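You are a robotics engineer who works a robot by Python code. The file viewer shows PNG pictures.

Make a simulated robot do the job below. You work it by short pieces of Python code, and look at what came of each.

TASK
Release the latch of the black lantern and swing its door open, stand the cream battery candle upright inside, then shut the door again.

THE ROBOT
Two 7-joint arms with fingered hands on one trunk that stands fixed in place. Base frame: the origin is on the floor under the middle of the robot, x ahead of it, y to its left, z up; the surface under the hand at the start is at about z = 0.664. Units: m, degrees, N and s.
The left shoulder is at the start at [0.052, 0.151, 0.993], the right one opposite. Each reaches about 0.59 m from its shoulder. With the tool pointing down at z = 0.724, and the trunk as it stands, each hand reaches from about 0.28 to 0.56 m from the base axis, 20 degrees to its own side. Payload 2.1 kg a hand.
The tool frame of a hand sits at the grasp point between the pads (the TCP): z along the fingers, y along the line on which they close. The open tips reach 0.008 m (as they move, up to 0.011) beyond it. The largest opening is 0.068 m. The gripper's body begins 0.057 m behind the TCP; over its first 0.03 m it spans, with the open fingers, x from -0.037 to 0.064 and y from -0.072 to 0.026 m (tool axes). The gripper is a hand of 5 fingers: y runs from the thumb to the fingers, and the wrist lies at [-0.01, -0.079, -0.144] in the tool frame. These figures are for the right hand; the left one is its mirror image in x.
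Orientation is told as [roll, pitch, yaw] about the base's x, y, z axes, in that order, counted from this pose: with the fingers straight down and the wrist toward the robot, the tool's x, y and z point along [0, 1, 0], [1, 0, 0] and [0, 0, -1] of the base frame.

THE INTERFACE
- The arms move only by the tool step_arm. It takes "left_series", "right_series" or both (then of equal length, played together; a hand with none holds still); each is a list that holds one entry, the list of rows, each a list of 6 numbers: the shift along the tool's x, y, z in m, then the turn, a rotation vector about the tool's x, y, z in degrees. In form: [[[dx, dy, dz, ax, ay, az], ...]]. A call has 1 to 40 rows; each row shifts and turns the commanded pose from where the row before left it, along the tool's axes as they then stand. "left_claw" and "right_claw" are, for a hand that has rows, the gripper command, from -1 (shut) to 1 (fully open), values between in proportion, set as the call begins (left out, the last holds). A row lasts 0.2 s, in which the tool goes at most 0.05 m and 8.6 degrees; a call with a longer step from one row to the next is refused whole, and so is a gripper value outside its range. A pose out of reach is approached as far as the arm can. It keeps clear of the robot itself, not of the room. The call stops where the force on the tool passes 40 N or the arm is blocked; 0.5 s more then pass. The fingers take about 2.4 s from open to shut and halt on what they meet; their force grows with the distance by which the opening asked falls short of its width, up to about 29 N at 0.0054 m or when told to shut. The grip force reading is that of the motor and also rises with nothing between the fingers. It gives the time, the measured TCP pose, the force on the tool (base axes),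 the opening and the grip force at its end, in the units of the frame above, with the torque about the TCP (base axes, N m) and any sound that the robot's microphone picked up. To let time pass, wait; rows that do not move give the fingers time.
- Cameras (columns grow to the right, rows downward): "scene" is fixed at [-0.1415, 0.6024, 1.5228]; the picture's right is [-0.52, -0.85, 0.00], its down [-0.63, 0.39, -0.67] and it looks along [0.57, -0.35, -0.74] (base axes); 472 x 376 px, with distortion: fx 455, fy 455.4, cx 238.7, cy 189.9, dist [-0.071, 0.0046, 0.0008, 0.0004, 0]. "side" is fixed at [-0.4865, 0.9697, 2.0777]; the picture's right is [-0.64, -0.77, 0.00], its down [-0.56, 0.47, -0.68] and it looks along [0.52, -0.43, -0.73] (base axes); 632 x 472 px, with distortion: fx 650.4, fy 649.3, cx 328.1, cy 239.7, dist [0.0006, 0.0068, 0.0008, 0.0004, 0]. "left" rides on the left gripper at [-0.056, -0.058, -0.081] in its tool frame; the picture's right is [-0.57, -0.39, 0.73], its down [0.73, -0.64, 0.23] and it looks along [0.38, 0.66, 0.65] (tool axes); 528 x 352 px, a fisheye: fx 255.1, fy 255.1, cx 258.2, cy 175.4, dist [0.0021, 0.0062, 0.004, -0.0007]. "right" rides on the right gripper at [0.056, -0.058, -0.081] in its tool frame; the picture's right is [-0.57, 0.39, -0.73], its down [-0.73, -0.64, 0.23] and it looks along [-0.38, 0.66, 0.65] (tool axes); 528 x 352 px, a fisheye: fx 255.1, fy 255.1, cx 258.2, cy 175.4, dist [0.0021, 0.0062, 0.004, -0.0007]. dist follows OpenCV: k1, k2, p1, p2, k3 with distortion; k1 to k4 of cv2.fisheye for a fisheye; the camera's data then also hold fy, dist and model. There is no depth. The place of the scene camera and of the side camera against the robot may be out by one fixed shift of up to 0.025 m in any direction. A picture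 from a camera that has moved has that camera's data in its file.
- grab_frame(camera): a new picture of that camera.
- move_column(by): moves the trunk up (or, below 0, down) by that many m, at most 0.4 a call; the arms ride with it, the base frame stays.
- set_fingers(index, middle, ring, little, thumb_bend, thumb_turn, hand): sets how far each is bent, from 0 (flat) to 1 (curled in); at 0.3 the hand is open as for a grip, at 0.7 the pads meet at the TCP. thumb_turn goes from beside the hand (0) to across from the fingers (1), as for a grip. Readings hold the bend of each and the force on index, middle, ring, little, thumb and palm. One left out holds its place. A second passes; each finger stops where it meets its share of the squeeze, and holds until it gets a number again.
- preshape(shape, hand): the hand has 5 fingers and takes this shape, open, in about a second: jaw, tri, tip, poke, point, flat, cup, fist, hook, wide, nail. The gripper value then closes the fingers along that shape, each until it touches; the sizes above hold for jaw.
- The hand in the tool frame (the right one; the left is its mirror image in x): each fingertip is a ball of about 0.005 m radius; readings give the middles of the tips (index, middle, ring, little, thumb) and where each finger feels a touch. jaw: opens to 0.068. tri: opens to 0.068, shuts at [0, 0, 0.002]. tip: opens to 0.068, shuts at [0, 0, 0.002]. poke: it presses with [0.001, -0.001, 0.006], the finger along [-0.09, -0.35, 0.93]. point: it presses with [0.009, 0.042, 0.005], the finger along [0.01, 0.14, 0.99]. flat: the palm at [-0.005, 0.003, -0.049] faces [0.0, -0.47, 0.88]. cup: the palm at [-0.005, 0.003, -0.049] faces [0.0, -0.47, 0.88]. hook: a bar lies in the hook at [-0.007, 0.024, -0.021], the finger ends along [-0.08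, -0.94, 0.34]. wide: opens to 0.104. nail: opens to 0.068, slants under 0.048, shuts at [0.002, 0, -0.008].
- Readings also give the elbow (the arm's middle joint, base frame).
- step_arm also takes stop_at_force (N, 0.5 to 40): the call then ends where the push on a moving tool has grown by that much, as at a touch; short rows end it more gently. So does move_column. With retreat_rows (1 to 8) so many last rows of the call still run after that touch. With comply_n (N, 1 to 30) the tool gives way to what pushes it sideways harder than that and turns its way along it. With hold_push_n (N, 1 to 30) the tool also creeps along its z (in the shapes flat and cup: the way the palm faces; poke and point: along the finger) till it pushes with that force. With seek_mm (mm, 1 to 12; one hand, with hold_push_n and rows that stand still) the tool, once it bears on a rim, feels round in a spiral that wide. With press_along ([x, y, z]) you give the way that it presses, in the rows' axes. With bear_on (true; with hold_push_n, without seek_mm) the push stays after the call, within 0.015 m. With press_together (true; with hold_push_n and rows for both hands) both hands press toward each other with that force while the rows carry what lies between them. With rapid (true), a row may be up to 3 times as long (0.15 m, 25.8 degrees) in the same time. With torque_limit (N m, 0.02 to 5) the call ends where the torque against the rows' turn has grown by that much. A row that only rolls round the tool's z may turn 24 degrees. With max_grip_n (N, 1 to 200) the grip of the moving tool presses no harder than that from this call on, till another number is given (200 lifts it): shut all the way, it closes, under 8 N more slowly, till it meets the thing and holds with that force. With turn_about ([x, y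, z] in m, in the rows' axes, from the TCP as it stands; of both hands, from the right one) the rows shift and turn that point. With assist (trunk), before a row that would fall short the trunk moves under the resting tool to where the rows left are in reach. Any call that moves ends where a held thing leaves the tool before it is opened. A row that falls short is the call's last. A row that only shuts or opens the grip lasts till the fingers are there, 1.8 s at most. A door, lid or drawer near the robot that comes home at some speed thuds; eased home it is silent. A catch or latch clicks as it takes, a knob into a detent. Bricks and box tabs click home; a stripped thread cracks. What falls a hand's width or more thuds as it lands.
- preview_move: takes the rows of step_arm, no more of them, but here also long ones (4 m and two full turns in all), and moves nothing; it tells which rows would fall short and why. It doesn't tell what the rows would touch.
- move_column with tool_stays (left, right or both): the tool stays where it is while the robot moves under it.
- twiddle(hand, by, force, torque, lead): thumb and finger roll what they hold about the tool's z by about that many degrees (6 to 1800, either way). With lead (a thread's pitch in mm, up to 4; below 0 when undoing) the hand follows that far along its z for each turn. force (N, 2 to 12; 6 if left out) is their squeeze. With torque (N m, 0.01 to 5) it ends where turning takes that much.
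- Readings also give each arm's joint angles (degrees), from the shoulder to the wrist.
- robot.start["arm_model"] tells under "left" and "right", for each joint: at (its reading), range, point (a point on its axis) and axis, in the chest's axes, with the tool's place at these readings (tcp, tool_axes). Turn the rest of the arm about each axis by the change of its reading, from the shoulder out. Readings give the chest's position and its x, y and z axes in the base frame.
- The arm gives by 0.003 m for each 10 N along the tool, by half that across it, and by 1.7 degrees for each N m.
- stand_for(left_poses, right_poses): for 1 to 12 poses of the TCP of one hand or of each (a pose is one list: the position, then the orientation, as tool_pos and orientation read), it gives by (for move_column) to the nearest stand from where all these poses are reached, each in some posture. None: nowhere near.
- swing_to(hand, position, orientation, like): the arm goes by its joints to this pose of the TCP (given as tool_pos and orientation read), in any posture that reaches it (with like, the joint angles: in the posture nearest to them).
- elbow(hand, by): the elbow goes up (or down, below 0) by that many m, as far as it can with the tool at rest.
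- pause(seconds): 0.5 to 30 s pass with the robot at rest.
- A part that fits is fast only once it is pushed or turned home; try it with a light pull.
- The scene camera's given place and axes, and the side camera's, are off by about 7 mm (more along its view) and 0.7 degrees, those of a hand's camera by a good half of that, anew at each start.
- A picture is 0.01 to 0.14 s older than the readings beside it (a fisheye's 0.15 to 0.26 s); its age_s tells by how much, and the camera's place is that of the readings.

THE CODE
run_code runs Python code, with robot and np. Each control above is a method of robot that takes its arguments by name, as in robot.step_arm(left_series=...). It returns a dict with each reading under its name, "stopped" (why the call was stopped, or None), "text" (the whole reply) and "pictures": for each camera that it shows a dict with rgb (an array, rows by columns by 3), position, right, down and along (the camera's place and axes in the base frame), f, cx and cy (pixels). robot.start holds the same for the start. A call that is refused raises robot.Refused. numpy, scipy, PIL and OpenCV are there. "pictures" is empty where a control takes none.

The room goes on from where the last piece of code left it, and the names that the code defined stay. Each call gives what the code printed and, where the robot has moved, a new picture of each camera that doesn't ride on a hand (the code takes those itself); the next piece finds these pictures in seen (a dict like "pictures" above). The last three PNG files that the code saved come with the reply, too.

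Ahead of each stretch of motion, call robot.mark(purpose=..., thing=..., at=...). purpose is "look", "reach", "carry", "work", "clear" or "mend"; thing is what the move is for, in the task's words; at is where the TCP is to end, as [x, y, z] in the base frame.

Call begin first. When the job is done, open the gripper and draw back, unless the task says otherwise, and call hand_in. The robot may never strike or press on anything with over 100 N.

Request:
begin()

```text
The code runs in /workdir/runs/start0.
clock: 0.0
left_tool_pos: [0.2256, 0.3005, 0.998]
left_orientation: [0.0, 0.0, 0.0]
left_contact_force: [-0.5, 0.2, 0.0]
left_ft_torque: [0.0, 0.0, -0.01]
left_width: 0.0676
left_finger_force: 0.0
left_shape: jaw
left_bend: [0.3, 0.3, 0.3, 0.3, 0.3, 0.97]
left_finger forces: [0.1, 0.1, 0.1, 0.1, 0.0, 0.1]
left_fingertips: [[-0.0036, 0.0379, 0.0021], [0.0071, 0.0392, 0.0031], [0.0176, 0.0387, -0.0003], [0.0283, 0.0368, -0.012], [0.0001, -0.0391, 0.0009]]
left_joint angles: [70.6, 127.5, -30.7, 126.1, 118.0, -70.9, 13.2]
left_elbow: [-0.0446, 0.3312, 1.0669]
right_tool_pos: [0.4153, 0.0023, 0.972]
right_orientation: [0.0, 0.2, -0.1]
right_contact_force: [-0.1, -0.2, 0.5]
right_ft_torque: [0.0, -0.02, 0.0]
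right_width: 0.0678
right_finger_force: 0.0
right_shape: jaw
right_bend: [0.3, 0.3, 0.3, 0.3, 0.3, 0.97]
right_finger forces: [0.0, 0.0, 0.1, 0.1, 0.1, 0.0]
right_fingertips: [[0.0035, 0.038, 0.0019], [-0.0077, 0.0385, 0.003], [-0.0175, 0.04, -0.0005], [-0.0286, 0.0364, -0.0114], [0.0005, -0.0392, 0.0012]]
right_joint angles: [113.4, 16.6, -77.9, 88.4, -111.3, 94.5, -111.3]
right_elbow: [0.2608, -0.1888, 1.0543]
trunk travel left (down, up): [-0.235, 0.669]
chest position: [0.0362, 0.0023, 0.995]
chest axes: [[0.9889, -0.0004, -0.1485], [0.0002, 1.0, -0.0016], [0.1485, 0.0015, 0.9889]]
at 0 s; pictures: scene, side
```

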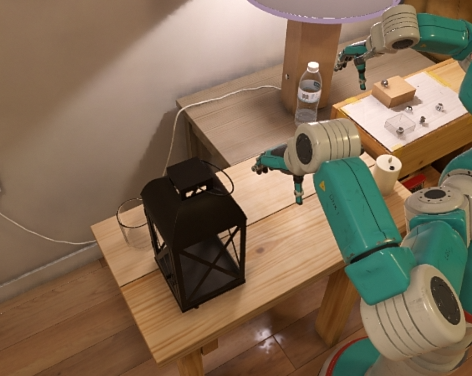

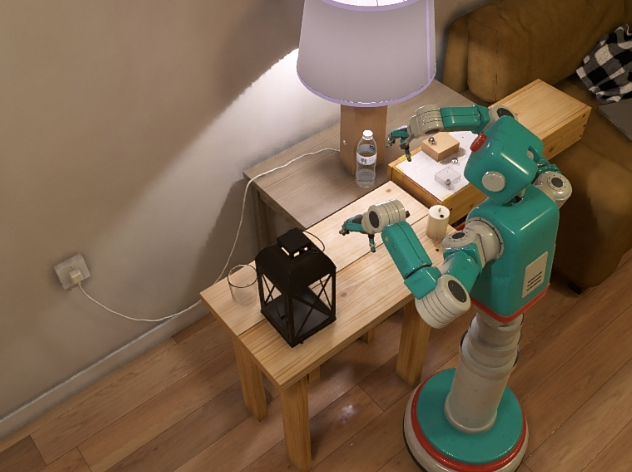

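```python
from PIL import Image
import cv2
print(robot.start.keys())
print(robot.start['arm_model'])
P={}
for c in ['scene','side','left','right']:
    r=robot.grab_frame(camera=c)
    P[c]=r['pictures'][c]
    print(c,{k:v for k,v in P[c].items() if k!='rgb'})
def save(p,name,crop=None,s=2,gamma=1.0):
    im=p['rgb'] if isinstance(p,dict) else p
    if crop: im=im[crop[1]:crop[3],crop[0]:crop[2]]
    im=(255*(im/255.)**gamma).astype(np.uint8)
    im=cv2.resize(im,None,fx=s,fy=s,interpolation=cv2.INTER_CUBIC)
    Image.fromarray(im).save(name)
save(P['left'],'l.png'); save(P['right'],'r.png'); save(P['scene'],'s.png',(90,130,290,330),5,0.55)
```

```text
dict_keys(['stopped', 'text', 'clock', 'left_tool_pos', 'left_orientation', 'left_contact_force', 'left_ft_torque', 'left_width', 'left_finger_force', 'left_shape', 'left_bend', 'left_finger forces', 'left_fingertips', 'left_joint angles', 'left_elbow', 'right_tool_pos', 'right_orientation', 'right_contact_force', 'right_ft_torque', 'right_width', 'right_finger_force', 'right_shape', 'right_bend', 'right_finger forces', 'right_fingertips', 'right_joint angles', 'right_elbow', 'trunk travel left (down, up)', 'chest position', 'chest axes', 'pictures', 'arm_model'])
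{'left': {'at': [70.6, 127.53, -30.72, 126.08, 117.96, -70.95, 13.16], 'range': [[-66.0, 170.0], [-23.0, 147.0], [-147.0, 147.0], [2.0, 144.0], [-164.0, 164.0], [-115.0, 115.0], [-172.0, 172.0]], 'point': [[0.0164, 0.0901, 0.0], [0.0164, 0.1493, 0.0001], [-0.0213, 0.2012, 0.0133], [-0.0925, 0.3302, 0.0613], [-0.0378, 0.3372, 0.1034], [0.0824, 0.3076, 0.1623], [0.1218, 0.3077, 0.1239]], 'axis': [[0.0002, -1.0, -0.0016], [0.3288, -0.0014, 0.9444], [0.5755, -0.7926, -0.2015], [0.4758, 0.5249, -0.7058], [-0.8765, 0.216, -0.4302], [-0.1582, -0.9733, -0.1661], [-0.7159, -0.0028, 0.6982]], 'slides': [False, False, False, False, False, False, False], 'tcp': [0.1825, 0.2982, 0.0321], 'tool_axes': [[-0.0007, 1.0, 0.0033], [0.9885, 0.0002, 0.1515], [0.1515, 0.0033, -0.9884]]}, 'right': {'at': [113.38, 16.61, -77.92, 88.41, -111.3, 94.47, -111.3], 'range': [[-66.0, 170.0], [-23.0, 147.0], [-147.0, 147.0], [2.0, 144.0], [-164.0, 164.0], [-115.0, 115.0], [-172.0, 172.0]], 'point': [[0.0164, -0.0933, -0.0003], [0.0164, -0.1524, -0.0004], [0.074, -0.1712, 0.0247], [0.2126, -0.1912, 0.091], [0.2474, -0.1392, 0.1209], [0.2744, -0.012, 0.1641], [0.3137, -0.0118, 0.1257]], 'axis': [[0.0002, -1.0, -0.0016], [0.4002, 0.0015, -0.9164], [0.8783, -0.2863, 0.383], [-0.4461, -0.202, 0.8719], [0.1965, 0.9283, 0.3156], [-0.6514, 0.3642, -0.6656], [0.7153, 0.0022, -0.6988]], 'slides': [False, False, False, False, False, False, False], 'tcp': [0.3744, -0.0017, 0.0339], 'tool_axes': [[-0.0009, 1.0, 0.0022], [0.9886, 0.0005, 0.1507], [0.1507, 0.0024, -0.9886]]}}
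scene {'position': array([-0.1415,  0.6024,  1.5228]), 'right': array([-0.5206, -0.8538,  0.    ]), 'down': array([-0.6348,  0.387 , -0.6688]), 'along': array([ 0.571 , -0.3482, -0.7434]), 'f': 455.0, 'cx': 238.7, 'cy': 189.9, 'fy': 455.4, 'dist': array([-0.071 ,  0.0046,  0.0008,  0.0004,  0.    ]), 'model': 'radial', 'age_s': 0.054}
side {'position': array([-0.4865,  0.9697,  2.0777]), 'right': array([-0.6387, -0.7695,  0.    ]), 'down': array([-0.5642,  0.4682, -0.6801]), 'along': array([ 0.5233, -0.4343, -0.7332]), 'f': 650.4, 'cx': 328.1, 'cy': 239.7, 'fy': 649.3, 'dist': array([0.0006, 0.0068, 0.0008, 0.0004, 0.    ]), 'model': 'radial', 'age_s': 0.056}
left {'position': array([0.1672, 0.2469, 1.0793]), 'right': array([-0.3864, -0.5668, -0.7277]), 'down': array([-0.6417,  0.7319, -0.2294]), 'along': array([ 0.6626,  0.3783, -0.6465]), 'f': 255.1, 'cx': 258.2, 'cy': 175.4, 'fy': 255.1, 'dist': array([ 0.0021,  0.0062,  0.004 , -0.0007]), 'model': 'fisheye', 'age_s': 0.17}
right {'position': array([0.3567, 0.0573, 1.0532]), 'right': array([ 0.3885, -0.5653,  0.7277]), 'down': array([-0.6409, -0.7333, -0.2274]), 'along': array([ 0.6622, -0.378 , -0.6471]), 'f': 255.1, 'cx': 258.2, 'cy': 175.4, 'fy': 255.1, 'dist': array([ 0.0021,  0.0062,  0.004 , -0.0007]), 'model': 'fisheye', 'age_s': 0.232}
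at 0 s; pictures: l.png, r.png, s.png
```

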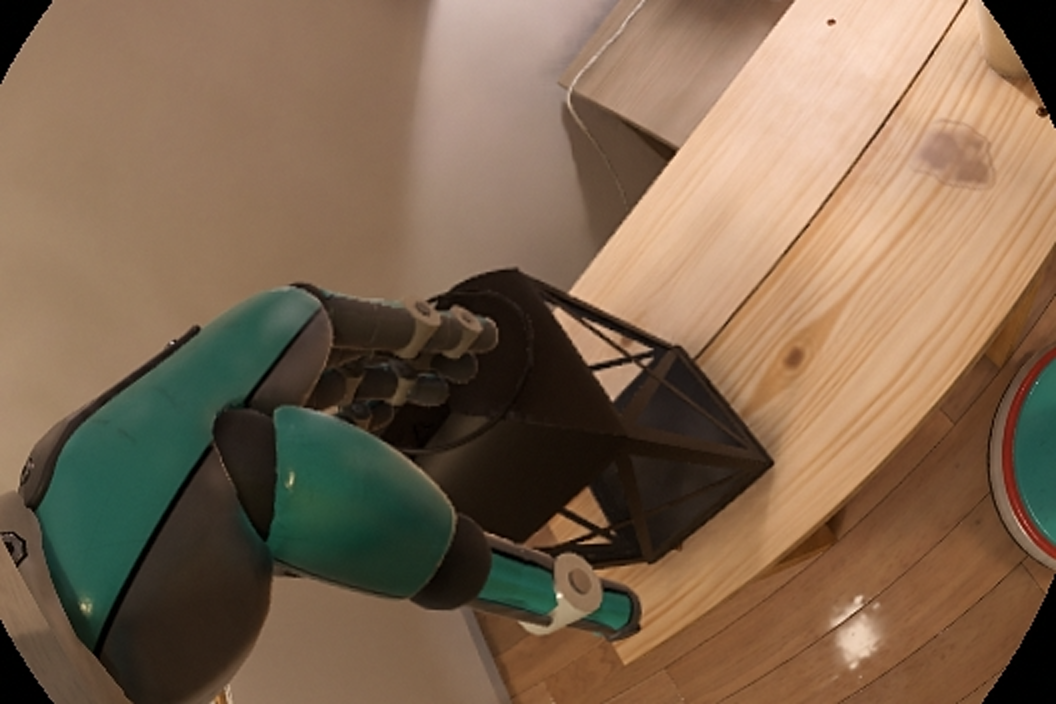

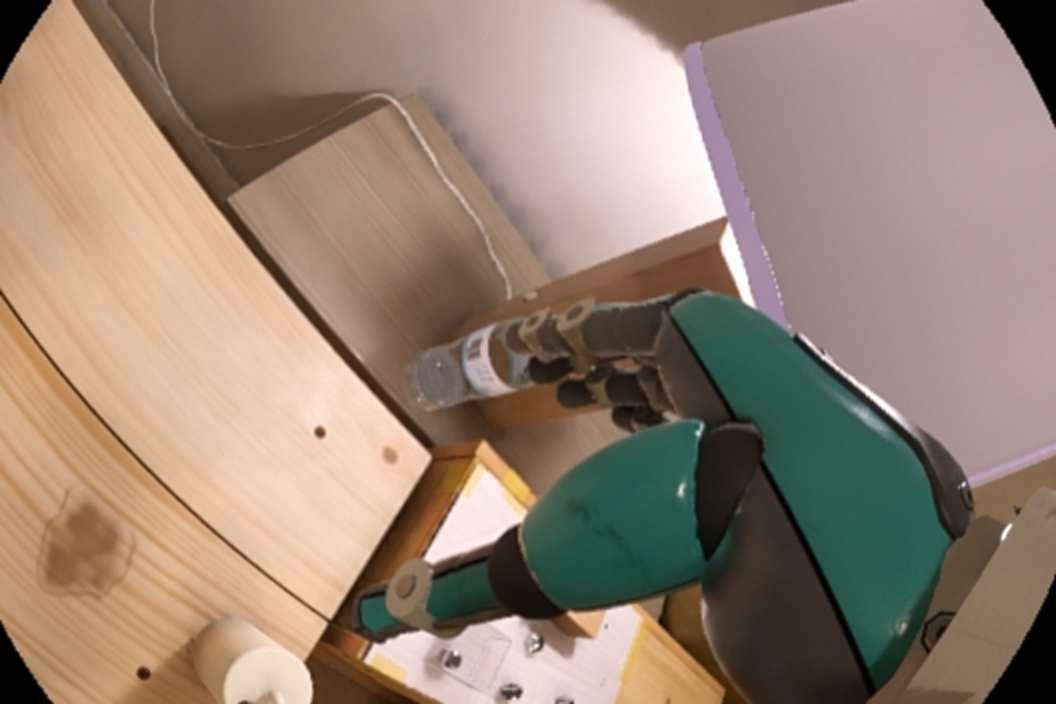

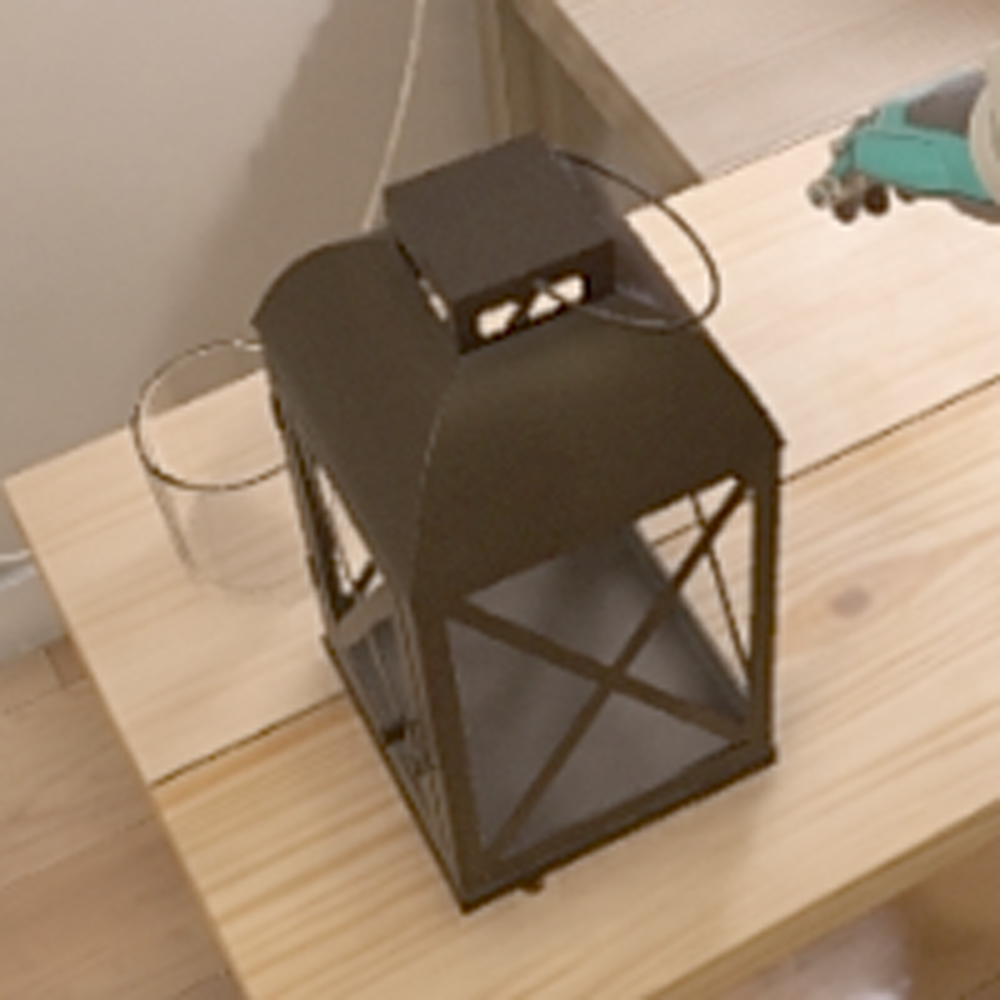

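```python
def avg(c,n=8):
    ims=[]
    for i in range(n):
        p=robot.grab_frame(camera=c)['pictures'][c]; ims.append(p['rgb'].astype(float))
    p=dict(p); p['rgb']=np.mean(ims,0); return p
A={c:avg(c) for c in ['scene','side','left','right']}
save(A['scene'],'s.png',(130,190,230,320),9,0.45)
save(A['side'],'d.png',(220,215,350,355),8,0.45)
save(A['left'],'l.png',(200,120,400,300),6,0.45)
def ray(p,u,v):
    K=np.array([[p['f'],0,p['cx']],[0,p['fy'],p['cy']],[0,0,1]])
    pt=np.array([[[u,v]]],float)
    if p['model']=='fisheye': x,y=cv2.fisheye.undistortPoints(pt,K,np.array(p['dist']))[0,0]
    else: x,y=cv2.undistortPoints(pt,K,np.array(p['dist']))[0,0]
    d=x*np.array(p['right'])+y*np.array(p['down'])+np.array(p['along'])
    return np.array(p['position']),d/np.linalg.norm(d)
def onz(p,u,v,z):
    o,d=ray(p,u,v); return o+d*(z-o[2])/d[2]
def proj(p,X):
    X=np.atleast_2d(X).astype(float)
    R=np.array([p['right'],p['down'],p['along']]); Y=(X-p['position'])@R.T
    K=np.array([[p['f'],0,p['cx']],[0,p['fy'],p['cy']],[0,0,1]])
    if p['model']=='fisheye':
        r=np.hypot(Y[:,0],Y[:,1]); th=np.arctan2(r,Y[:,2]); k=p['dist']
        td=th*(1+k[0]*th**2+k[1]*th**4+k[2]*th**6+k[3]*th**8)
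        return np.stack([p['cx']+p['f']*td*Y[:,0]/r,p['cy']+p['fy']*td*Y[:,1]/r],1)
    return cv2.projectPoints(Y,np.zeros(3),np.zeros(3),K,np.array(p['dist']))[0][:,0]
def tri(*obs):
    M=np.zeros((3,3));b=np.zeros(3);rs=[]
    for p,u,v in obs:
        o,d=ray(p,u,v);Q=np.eye(3)-np.outer(d,d);M+=Q;b+=Q@o;rs.append((o,Q))
    X=np.linalg.solve(M,b)
    return X,[round(float(np.linalg.norm(Q@(X-o))),4) for o,Q in rs]
np.set_printoptions(precision=4,suppress=True)
```

```text
at 0 s; pictures: s.png, d.png, l.png
```

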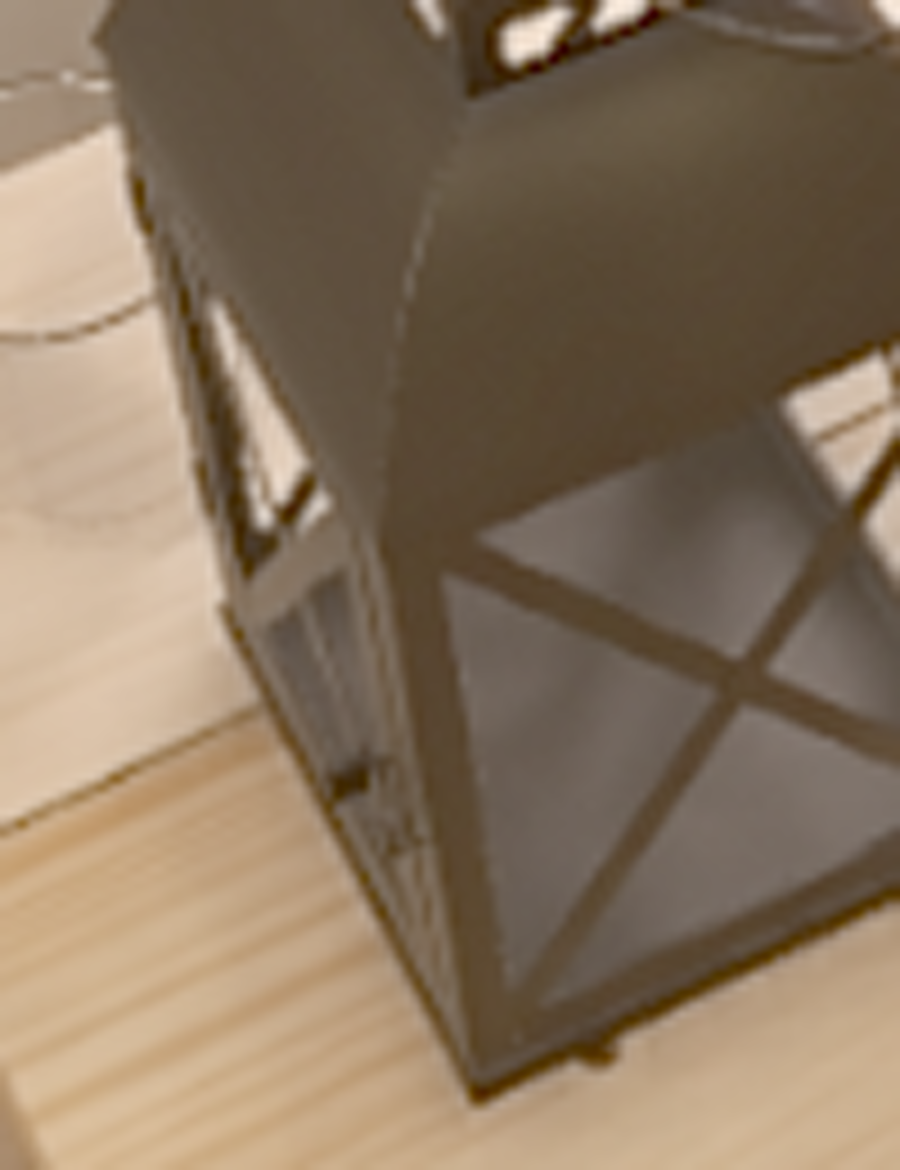

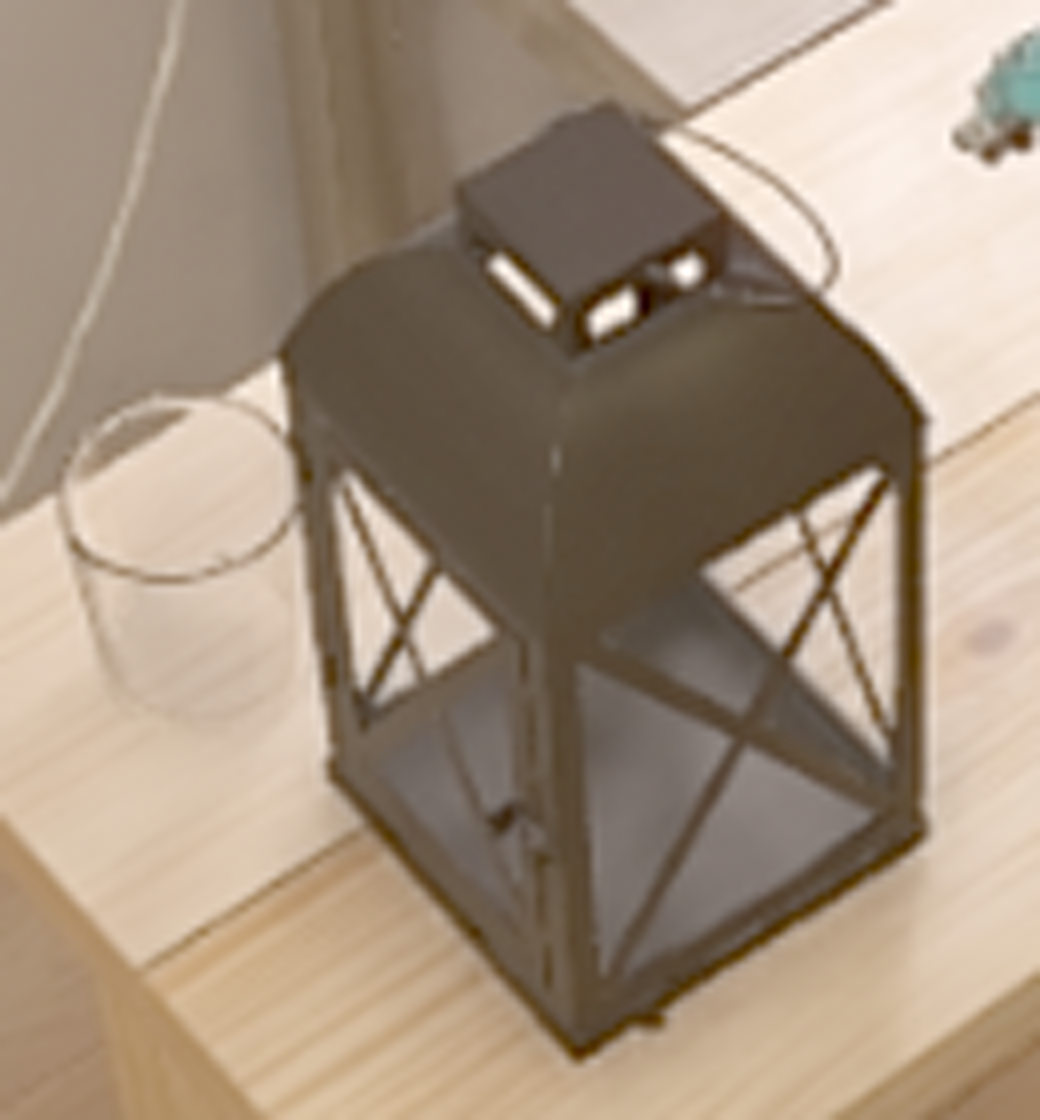

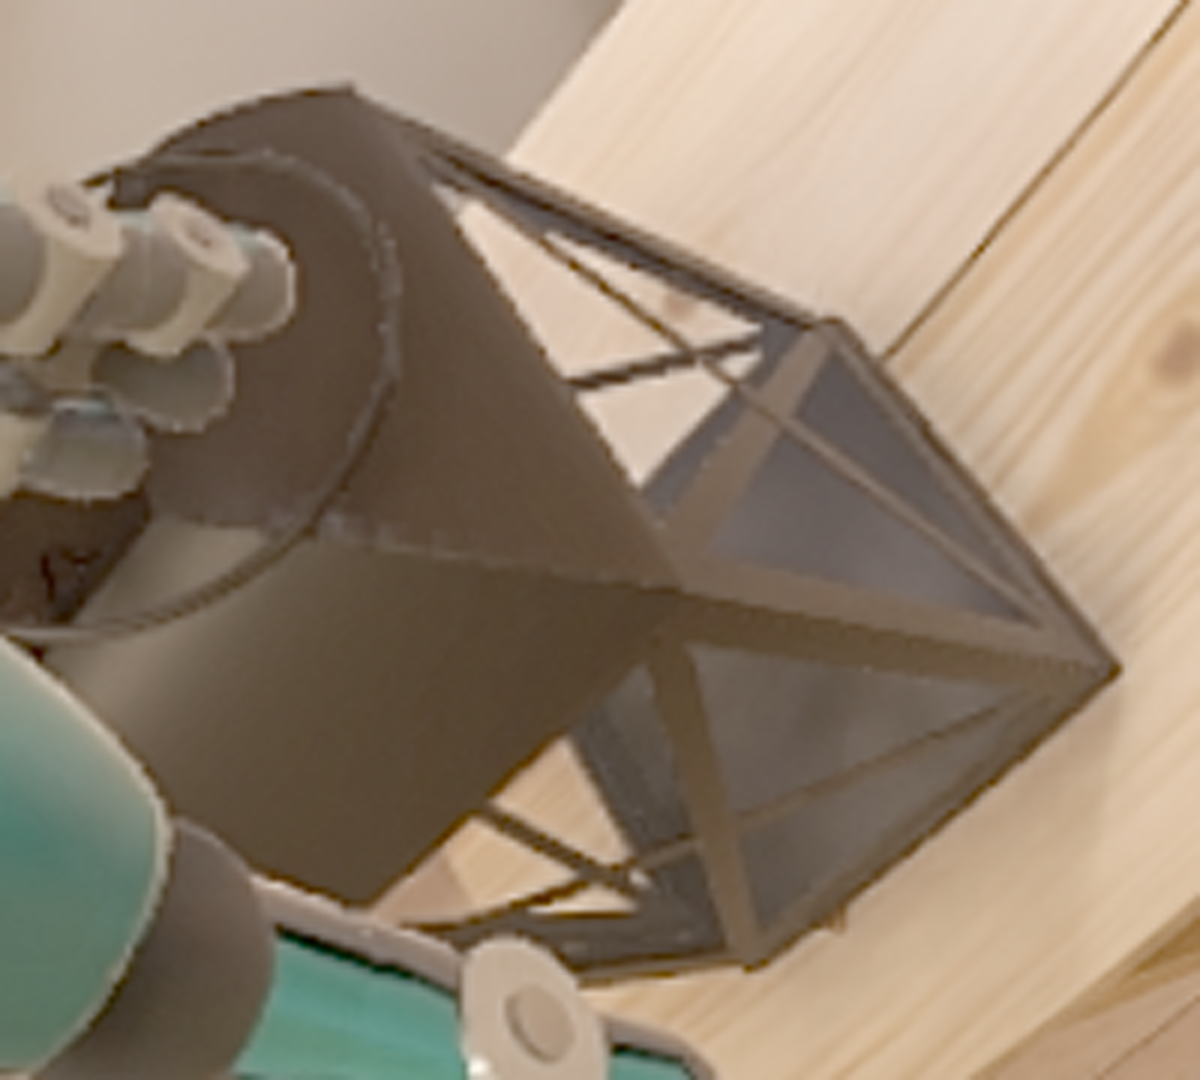

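```python
def uv(crop,s,x,y): return (crop[0]+(x+.5)/s-.5,crop[1]+(y+.5)/s-.5)
S=lambda x,y:(A['scene'],*uv((130,190),9,x,y))
S5=lambda x,y:(A['scene'],*uv((90,130),5,x,y))
D=lambda x,y:(A['side'],*uv((220,215),8,x,y))
L=lambda x,y:(A['left'],*uv((200,120),6,x,y))
pts={'bot near-left':[S(478,1103),D(580,1062),L(755,970)],
'bot near-right':[S5(776,762),D(928,832),L(1122,670)],
'bot far-left':[S(220,615),D(330,775)],
'bot far-right':[L(835,318)],
'top near-right':[S5(786,440),D(930,418),L(680,592)],
'top near-left':[S(382,545),D(548,640),L(365,905)],
'top far-left':[S(94,40),D(280,352)],
'knob':[S(345,785),D(502,820)],
'latch':[S(398,845),D(540,852)],
'screw':[S(598,1055),D(650,1020),L(835,920)],
'knot':[S5(850,600),D(990,635),L(1188,350)],
'tablecorner':[S5(3,482)],
'cap near-left':[S5(452,305),D(568,300)],
'cap far-left':[S5(386,190),D(456,188)],
'cap near-right':[S5(614,238),D(728,210)],
'glass top':[S5(222,415),D(180,487)],
}
for k,o in pts.items():
    print(k, tri(*o) if len(o)>1 else '', [onz(*q,0.664) for q in o] if k[:3] in('bot','scr','kno','tab') else '')
save(A['scene'],'s.png',(350,130,430,210),10,0.8)
save(A['side'],'d.png',(400,185,470,255),10,0.8)
save(A['right'],'r.png',(60,280,200,352),7,0.8)
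```

```text
bot near-left (array([0.2719, 0.4675, 0.6985]), [0.0118, 0.0094, 0.0031]) [array([0.29  , 0.4742, 0.664 ]), array([0.291 , 0.4448, 0.664 ]), array([0.2808, 0.4835, 0.664 ])]
bot near-right (array([0.2647, 0.3297, 0.7055]), [0.0107, 0.0088, 0.0022]) [array([0.2838, 0.3277, 0.664 ]), array([0.2889, 0.3003, 0.664 ]), array([0.2757, 0.3364, 0.664 ])]
bot far-left (array([0.3471, 0.4909, 0.8015]), [0.0012, 0.0012]) [array([0.442 , 0.4694, 0.664 ]), array([0.4353, 0.4398, 0.664 ])]
bot far-right  [array([0.4234, 0.334 , 0.664 ])]
top near-right (array([0.2673, 0.3268, 0.9068]), [0.0087, 0.0077, 0.0045]) 
top near-left (array([0.2994, 0.4505, 0.8614]), [0.017, 0.0141, 0.0117]) 
top far-left (array([0.3533, 0.4858, 0.9809]), [0.0033, 0.0033]) 
knob (array([0.2346, 0.5028, 0.9056]), [0.0002, 0.0002]) [array([0.3816, 0.4638, 0.664 ]), array([0.3835, 0.4065, 0.664 ])]
latch (array([0.2221, 0.4993, 0.9008]), [0.0003, 0.0003]) 
screw (array([0.2702, 0.4394, 0.6957]), [0.0113, 0.0088, 0.0036]) [array([0.2865, 0.445 , 0.664 ]), array([0.2893, 0.4175, 0.664 ]), array([0.277 , 0.4512, 0.664 ])]
knot (array([0.3107, 0.2634, 0.711 ]), [0.0097, 0.0076, 0.0026]) [array([0.3377, 0.2545, 0.664 ]), array([0.3389, 0.2303, 0.664 ]), array([0.3275, 0.2629, 0.664 ])]
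tablecorner  [array([0.604 , 0.5633, 0.664 ])]
cap near-left (array([0.2587, 0.4528, 1.0603]), [0.0035, 0.0035]) 
cap far-left (array([0.3209, 0.4447, 1.0468]), [0.0032, 0.0032]) 
cap near-right (array([0.2531, 0.4042, 1.0656]), [0.0038, 0.0038]) 
glass top (array([0.4122, 0.4916, 0.8737]), [0.0021, 0.0021])
at 0 s; pictures: s.png, d.png, r.png
```

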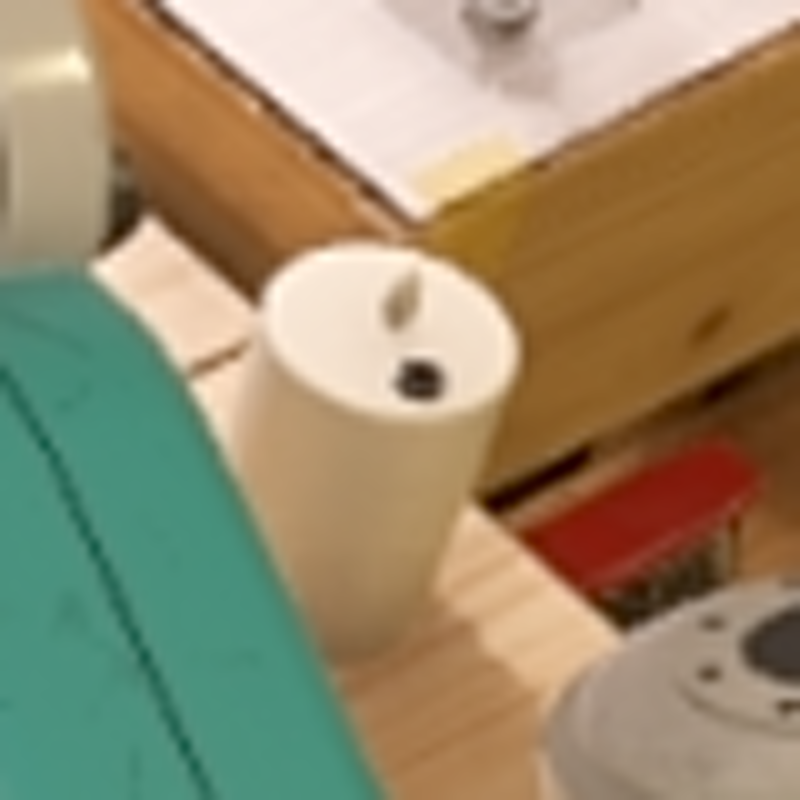

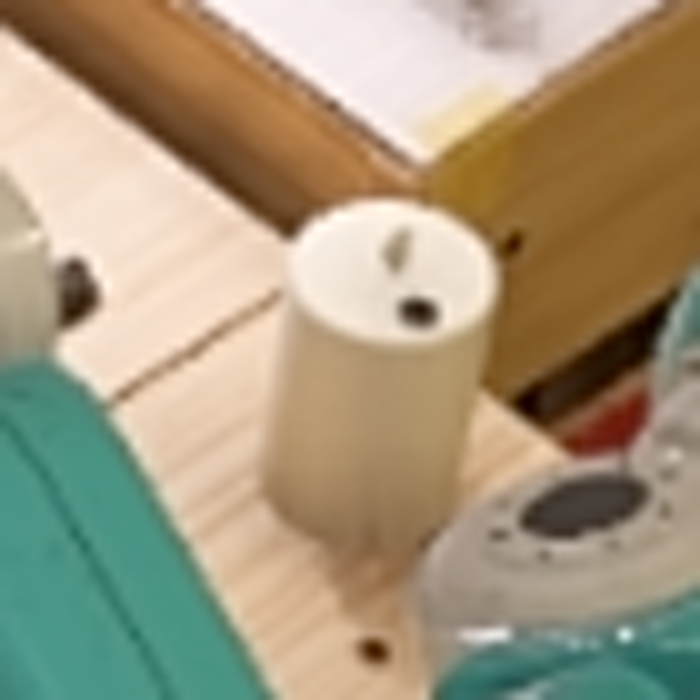

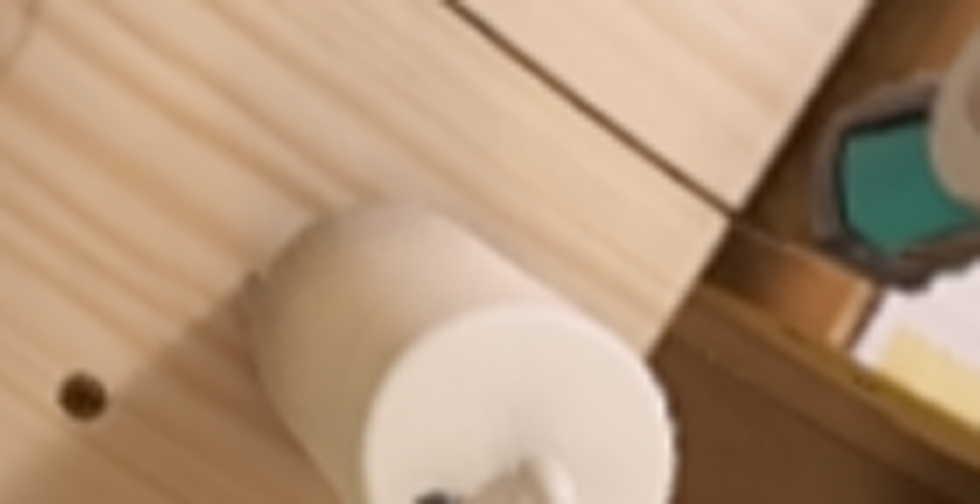

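```python
save(A['scene'],'s.png',(160,30,460,230),4,0.8)
save(A['side'],'d.png',(190,110,490,400),4,0.8)
save(A['scene'],'s2.png',(80,180,380,376),4,0.8)
```

```text
at 0 s; pictures: s.png, d.png, s2.png
```

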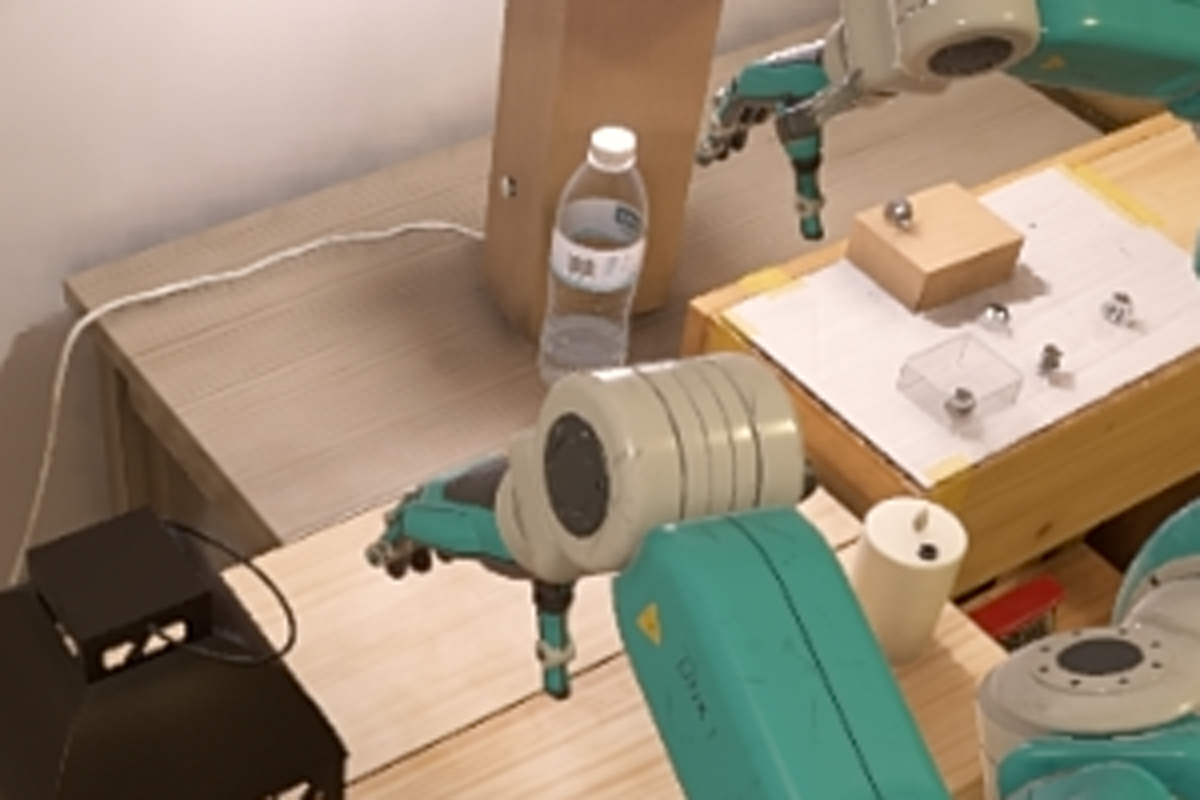

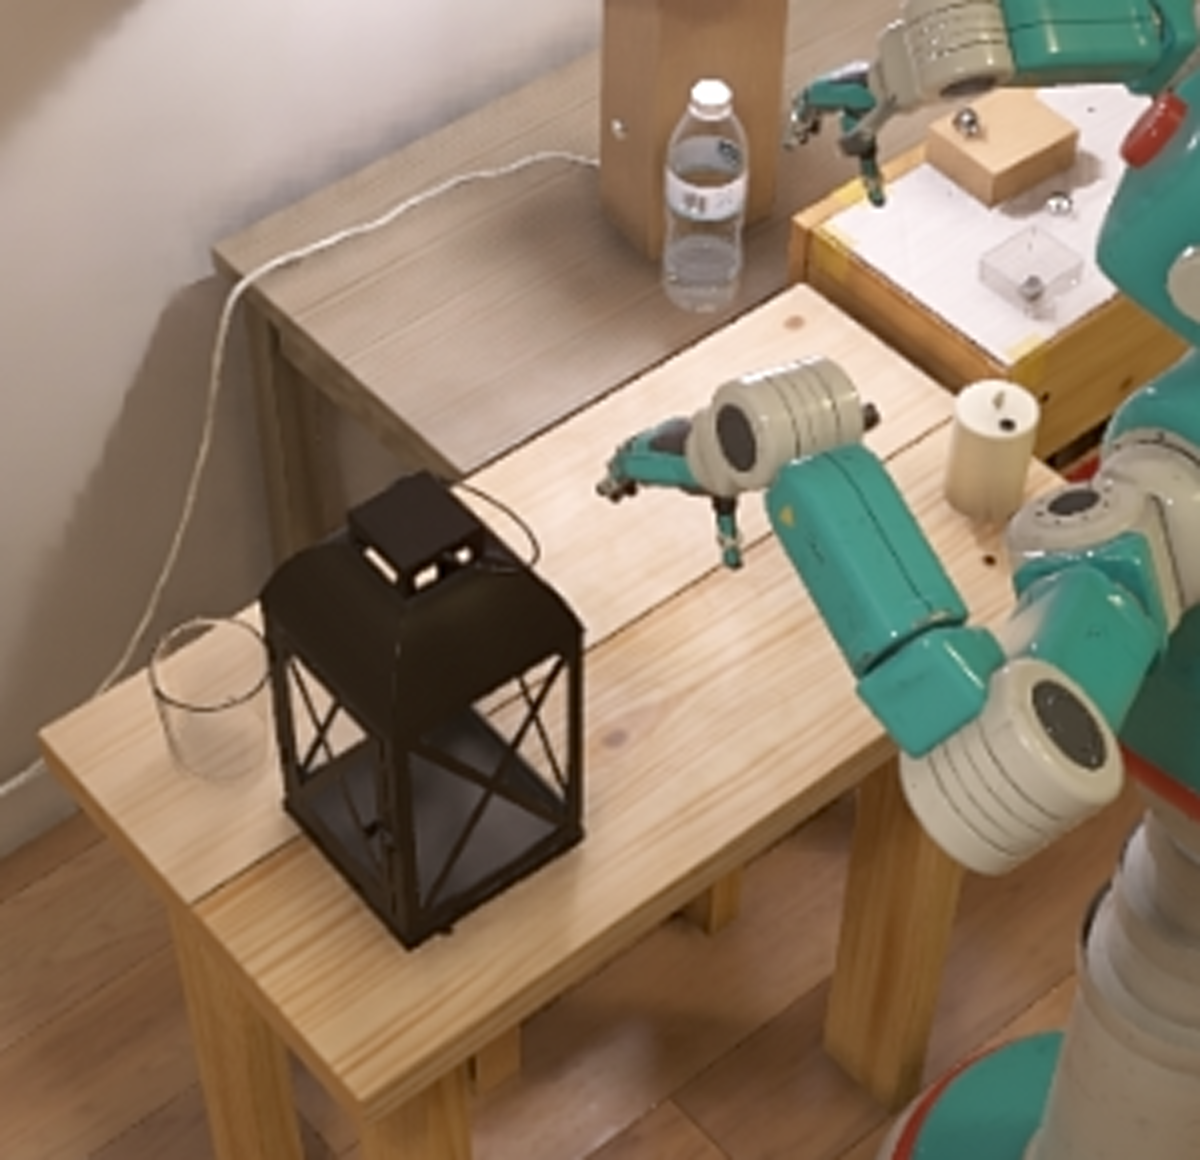

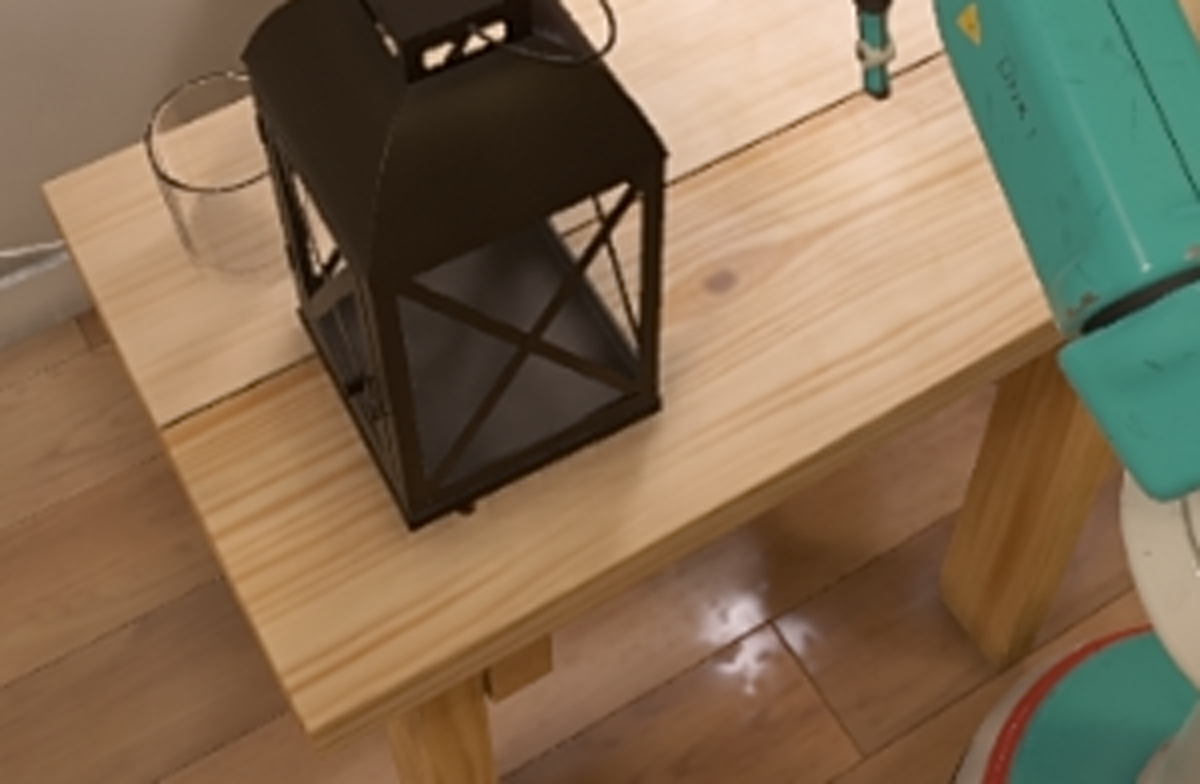

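```python
from scipy.spatial.transform import Rotation as Rot
from scipy.optimize import least_squares
Sa=lambda x,y:('scene',*uv((160,30),4,x,y))
Sb=lambda x,y:('scene',*uv((80,180),4,x,y))
Da=lambda x,y:('side',*uv((190,110),4,x,y))
Lf=lambda x,y:('left',*uv((0,0),2,x,y))
Rf=lambda x,y:('right',*uv((0,0),2,x,y))
S=lambda x,y:('scene',*uv((130,190),9,x,y))
S5=lambda x,y:('scene',*uv((90,130),5,x,y))
D=lambda x,y:('side',*uv((220,215),8,x,y))
L=lambda x,y:('left',*uv((200,120),6,x,y))
Sc=lambda x,y:('scene',*uv((350,130),10,x,y))
Dc=lambda x,y:('side',*uv((400,185),10,x,y))
Rc=lambda x,y:('right',*uv((60,280),7,x,y))
obs={
't_bnl':[S(478,1103),D(580,1062),L(755,970)],
't_bnr':[S5(776,762),D(928,832),L(1122,670)],
't_bfl':[S(222,620),D(331,778)],
't_bfr':[L(835,318)],
'tnr':[S5(786,440),D(930,418),L(680,592)],
'tnl':[S(382,545),D(548,640)],
'tfl':[S(94,40),D(280,352)],
'tfr':[L(352,85)],
't_screw':[S(598,1052),D(650,1018),L(835,920)],
't_knot':[S5(850,600),D(990,635),L(1188,350)],
't_cFL':[Sb(43,186),Da(38,734)],
't_cNL':[Sb(311,735),Da(361,1103),Lf(625,664)],
't_gapL':[Sb(162,429),Da(191,904)],
't_cFR':[Da(803,283),Rf(432,456)],
't_gapR':[Rc(737,215)],
't_knot2':[Da(794,321),Rf(390,455)],
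't_screw2':[Dc(373,650),Rc(83,396),Lf(1042,112)],
't_screw3':[Rf(320,432),Lf(831,22)],
'sideT':[Sa(65,281),Da(212,248),Rf(229,200),Lf(559,82)],
'btn':[Sc(420,380),Dc(417,311)],
'ctop':[Sc(391,332),Dc(394,272),Rc(520,452)],
'ball1':[Sa(960,402),Da(1032,290),Rf(451,659)],
'ball2':[Sa(995,317),Da(1060,204),Rf(535,642)],
'lampbtn':[Sa(509,186),Da(619,127),Rf(529,297)],
'lthumb':[Sa(558,691),Da(733,562)],
'rthumb':[Sa(812,232),Da(877,199)],
'knob':[S(345,785),D(502,820)],
'latch':[S(398,845),D(540,852)],
'gtop':[S5(222,415),D(180,487)],
}
def adj(p,x):
    q=dict(p); R=Rot.from_rotvec(x[3:6]).as_matrix()
    q['position']=p['position']+x[:3]
    for k in('right','down','along'): q[k]=R@p[k]
    return q
names=list(obs); cams=['scene','side','left','right']
X0=[]
for n in names:
    o=[(A[c],u,v) for c,u,v in obs[n]]
    X0.append(onz(*o[0],0.664) if n[:2]=='t_' else (tri(*o)[0] if len(o)>1 else onz(*o[0],0.87)))
def res(x):
    C={c:adj(A[c],x[6*i:6*i+6]) for i,c in enumerate(cams)}
    zt=x[24]; X=dict(zip(names,x[25:].reshape(-1,3))); r=[]
    for i,c in enumerate(cams):
        r+=list(x[6*i:6*i+3]/(0.015 if i<2 else 0.003))+list(x[6*i+3:6*i+6]/np.radians(.5 if i<2 else .3))
    r.append((zt-.664)/.003)
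    for n in names:
        for c,u,v in obs[n]: r+=list((proj(C[c],X[n])[0]-[u,v])/.6)
        if n[:2]=='t_': r.append((X[n][2]-zt)/.0005)
    r+=list((X['lthumb']-[.2256-.0391,.3006,.997])/.002)+list((X['rthumb']-[.4153-.0392,.0028,.971])/.002)
    for a,b in(('tnr','t_bnr'),('tnl','t_bnl'),('tfl','t_bfl'),('tfr','t_bfr')):
        r+=list((X[a][:2]-X[b][:2])/.002); r.append((X[a][2]-X['tnr'][2])/.001)
    return np.array(r)
sol=least_squares(res,np.r_[np.zeros(24),.664,np.ravel(X0)],loss='soft_l1')
x=sol.x
for i,c in enumerate(cams): print(c,x[6*i:6*i+3],np.degrees(x[6*i+3:6*i+6]))
CAL={c:x[6*i:6*i+6] for i,c in enumerate(cams)}
C={c:adj(A[c],CAL[c]) for c in cams}
XX=dict(zip(names,x[25:].reshape(-1,3)));print(x[24])
for n in names: print(n,XX[n],[np.round(proj(C[c],XX[n])[0]-[u,v],1).tolist() for c,u,v in obs[n]])
```

```text
scene [ 0.0119 -0.0001 -0.0214] [-0.3341  0.6381  0.2016]
side [-0.0039  0.0159 -0.0066] [0.2196 0.1627 0.2638]
left [ 0.0007 -0.0017 -0.0011] [-0.2031  0.155  -0.2609]
right [-0.0016 -0.0029  0.0035] [ 0.2299 -0.8803  0.1545]
0.6648676626721359
t_bnl [0.2798 0.475  0.665 ] [[-0.1, 0.1], [-0.5, 0.1], [1.3, -0.6]]
t_bnr [0.2754 0.3322 0.6649] [[-0.1, -0.2], [0.1, 0.8], [-0.1, -0.2]]
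t_bfl [0.4226 0.4704 0.6649] [[0.6, 0.6], [-0.5, -0.4]]
t_bfr [0.4206 0.3285 0.6649] [[0.4, 0.1]]
tnr [0.2767 0.3326 0.8801] [[-0.1, 0.2], [0.0, -0.3], [0.1, 0.0]]
tnl [0.2813 0.4731 0.8804] [[0.1, 0.2], [-0.3, 0.2]]
tfl [0.4218 0.4698 0.8801] [[0.2, -0.1], [-0.6, 0.1]]
tfr [0.4182 0.3274 0.8794] [[-0.4, -0.1]]
t_screw [0.2772 0.4461 0.6649] [[-0.0, 0.1], [0.3, 0.2], [-0.2, -0.2]]
t_knot [0.327  0.2603 0.6648] [[0.5, -0.1], [0.4, -0.2], [-0.9, 0.3]]
t_cFL [0.58   0.5627 0.6648] [[-0.3, 0.2], [0.3, -0.3]]
t_cNL [0.2118 0.5618 0.6647] [[-0.2, -0.3], [0.2, -0.5], [-0.0, 1.1]]
t_gapL [0.397  0.5612 0.6649] [[-0.1, -0.1], [0.1, 0.1]]
t_cFR [ 0.5834 -0.1532  0.6649] [[-0.2, -0.4], [-0.2, 0.1]]
t_gapR [ 0.3985 -0.154   0.6649] [[0.0, 0.0]]
t_knot2 [ 0.5526 -0.1162  0.6649] [[0.2, 0.2], [0.1, -0.1]]
t_screw2 [ 0.2785 -0.0514  0.6649] [[-0.2, 0.2], [0.2, 0.1], [-0.1, 0.2]]
t_screw3 [ 0.5195 -0.0513  0.6648] [[-0.2, -0.0], [-0.0, -0.3]]
sideT [0.9765 0.1566 0.6054] [[0.1, 0.4], [-0.1, 0.3], [91.2, -49.3], [0.8, -0.0]]
btn [ 0.3087 -0.0845  0.7604] [[-0.0, -0.0], [0.0, 0.0]]
ctop [ 0.3288 -0.0961  0.7525] [[-0.4, 0.1], [-0.3, 0.2], [0.2, 0.3]]
ball1 [ 0.4195 -0.2343  0.7256] [[0.2, 0.0], [0.0, -0.4], [-0.2, -0.1]]
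ball2 [ 0.4812 -0.3333  0.7151] [[0.0, -0.1], [-0.0, 0.1], [0.0, -0.0]]
lampbtn [ 0.7666 -0.115   0.7288] [[-0.2, -0.6], [0.1, -0.1], [-0.4, 0.2]]
lthumb [0.1863 0.3021 0.996 ] [[0.0, -0.1], [0.1, -0.1]]
rthumb [0.3766 0.003  0.9713] [[-0.0, 0.1], [0.1, -0.0]]
knob [0.2932 0.4858 0.7912] [[-0.0, -0.1], [0.1, 0.1]]
latch [0.2796 0.4816 0.7848] [[-0.1, -0.2], [0.2, 0.3]]
gtop [0.4832 0.4765 0.7641] [[0.0, 0.1], [-0.0, -0.1]]
at 0 s; pictures: none, as the robot has not moved
```

```python
obs['sideT'][2]=Rf(416,93)
sol=least_squares(res,sol.x,loss='soft_l1'); x=sol.x
CAL={c:x[6*i:6*i+6] for i,c in enumerate(cams)}
C={c:adj(A[c],CAL[c]) for c in cams}
XX=dict(zip(names,x[25:].reshape(-1,3)))
for n in ['t_bnl','t_bnr','t_bfl','tnl','sideT','ctop','btn','knob','latch','gtop']: print(n,XX[n],[np.round(proj(C[c],XX[n])[0]-[u,v],1).tolist() for c,u,v in obs[n]])
R0=np.array([[0,1,0],[1,0,0],[0,0,-1.]]).T
def o2R(o): return Rot.from_euler('xyz',o,degrees=True).as_matrix()@R0
def R2o(R): return Rot.from_matrix(R@R0.T).as_euler('xyz',degrees=True)
for name,ps in {'ins0':[[.35,.41,.74,-90,0,0]],'ins15':[[.35,.41,.74,-90,0,15]],'ins25':[[.35,.41,.74,-90,0,25]],'ins25t':[[.35,.41,.74,-70,0,25]],'ins15t':[[.35,.41,.74,-70,0,15]],
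 'pre30':[[.33,.51,.75,-80,0,30]],'pre45':[[.33,.51,.75,-80,0,45]],'pre60':[[.33,.51,.75,-80,0,60]],'pre75':[[.33,.51,.75,-80,0,75]],
 'knob0':[[.293,.49,.79,-90,0,0]],'knob30':[[.293,.49,.79,-90,0,30]],'knob45':[[.293,.49,.79,-90,0,45]],'knob60':[[.293,.49,.79,-90,0,60]],'knobdown':[[.293,.49,.79,-20,0,20]],
 'cand':[[.329,-.096,.73,-80,0,0]],'cand20':[[.329,-.096,.73,-80,0,20]],'open':[[.42,.60,.79,-90,0,100]]}.items():
    r=robot.stand_for(left_poses=ps); print(name,r['text'])
```

```text
t_bnl [0.2796 0.4752 0.666 ] [[-0.1, 0.1], [-0.5, 0.1], [1.4, -0.8]]
t_bnr [0.275  0.3326 0.6659] [[-0.0, -0.2], [0.1, 0.7], [-0.1, -0.2]]
t_bfl [0.4223 0.4702 0.6659] [[0.7, 0.6], [-0.5, -0.4]]
tnl [0.281  0.473  0.8812] [[0.1, 0.2], [-0.2, 0.2]]
sideT [0.9674 0.1598 0.6156] [[-0.0, -0.2], [-0.0, -0.1], [-0.3, 0.2], [-0.1, 0.0]]
ctop [ 0.3289 -0.0971  0.7505] [[-0.4, 0.1], [-0.4, 0.2], [0.2, 0.3]]
btn [ 0.3092 -0.0862  0.7577] [[-0.0, -0.0], [0.0, 0.0]]
knob [0.2929 0.4858 0.7921] [[-0.0, -0.1], [0.1, 0.1]]
latch [0.2794 0.4816 0.7857] [[-0.1, -0.2], [0.2, 0.3]]
gtop [0.4824 0.4764 0.7657] [[0.0, 0.1], [-0.0, -0.1]]
ins0 by: None
ins15 by: None
ins25 by: -0.2
ins25t by: -0.2
ins15t by: -0.2
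pre30 by: None
pre45 by: None
pre60 by: -0.2
pre75 by: -0.2
knob0 by: None
knob30 by: None
knob45 by: -0.2
knob60 by: -0.2
knobdown by: -0.1
cand by: 0.0
cand20 by: 0.0
open by: None
at 0 s; pictures: scene, side
```

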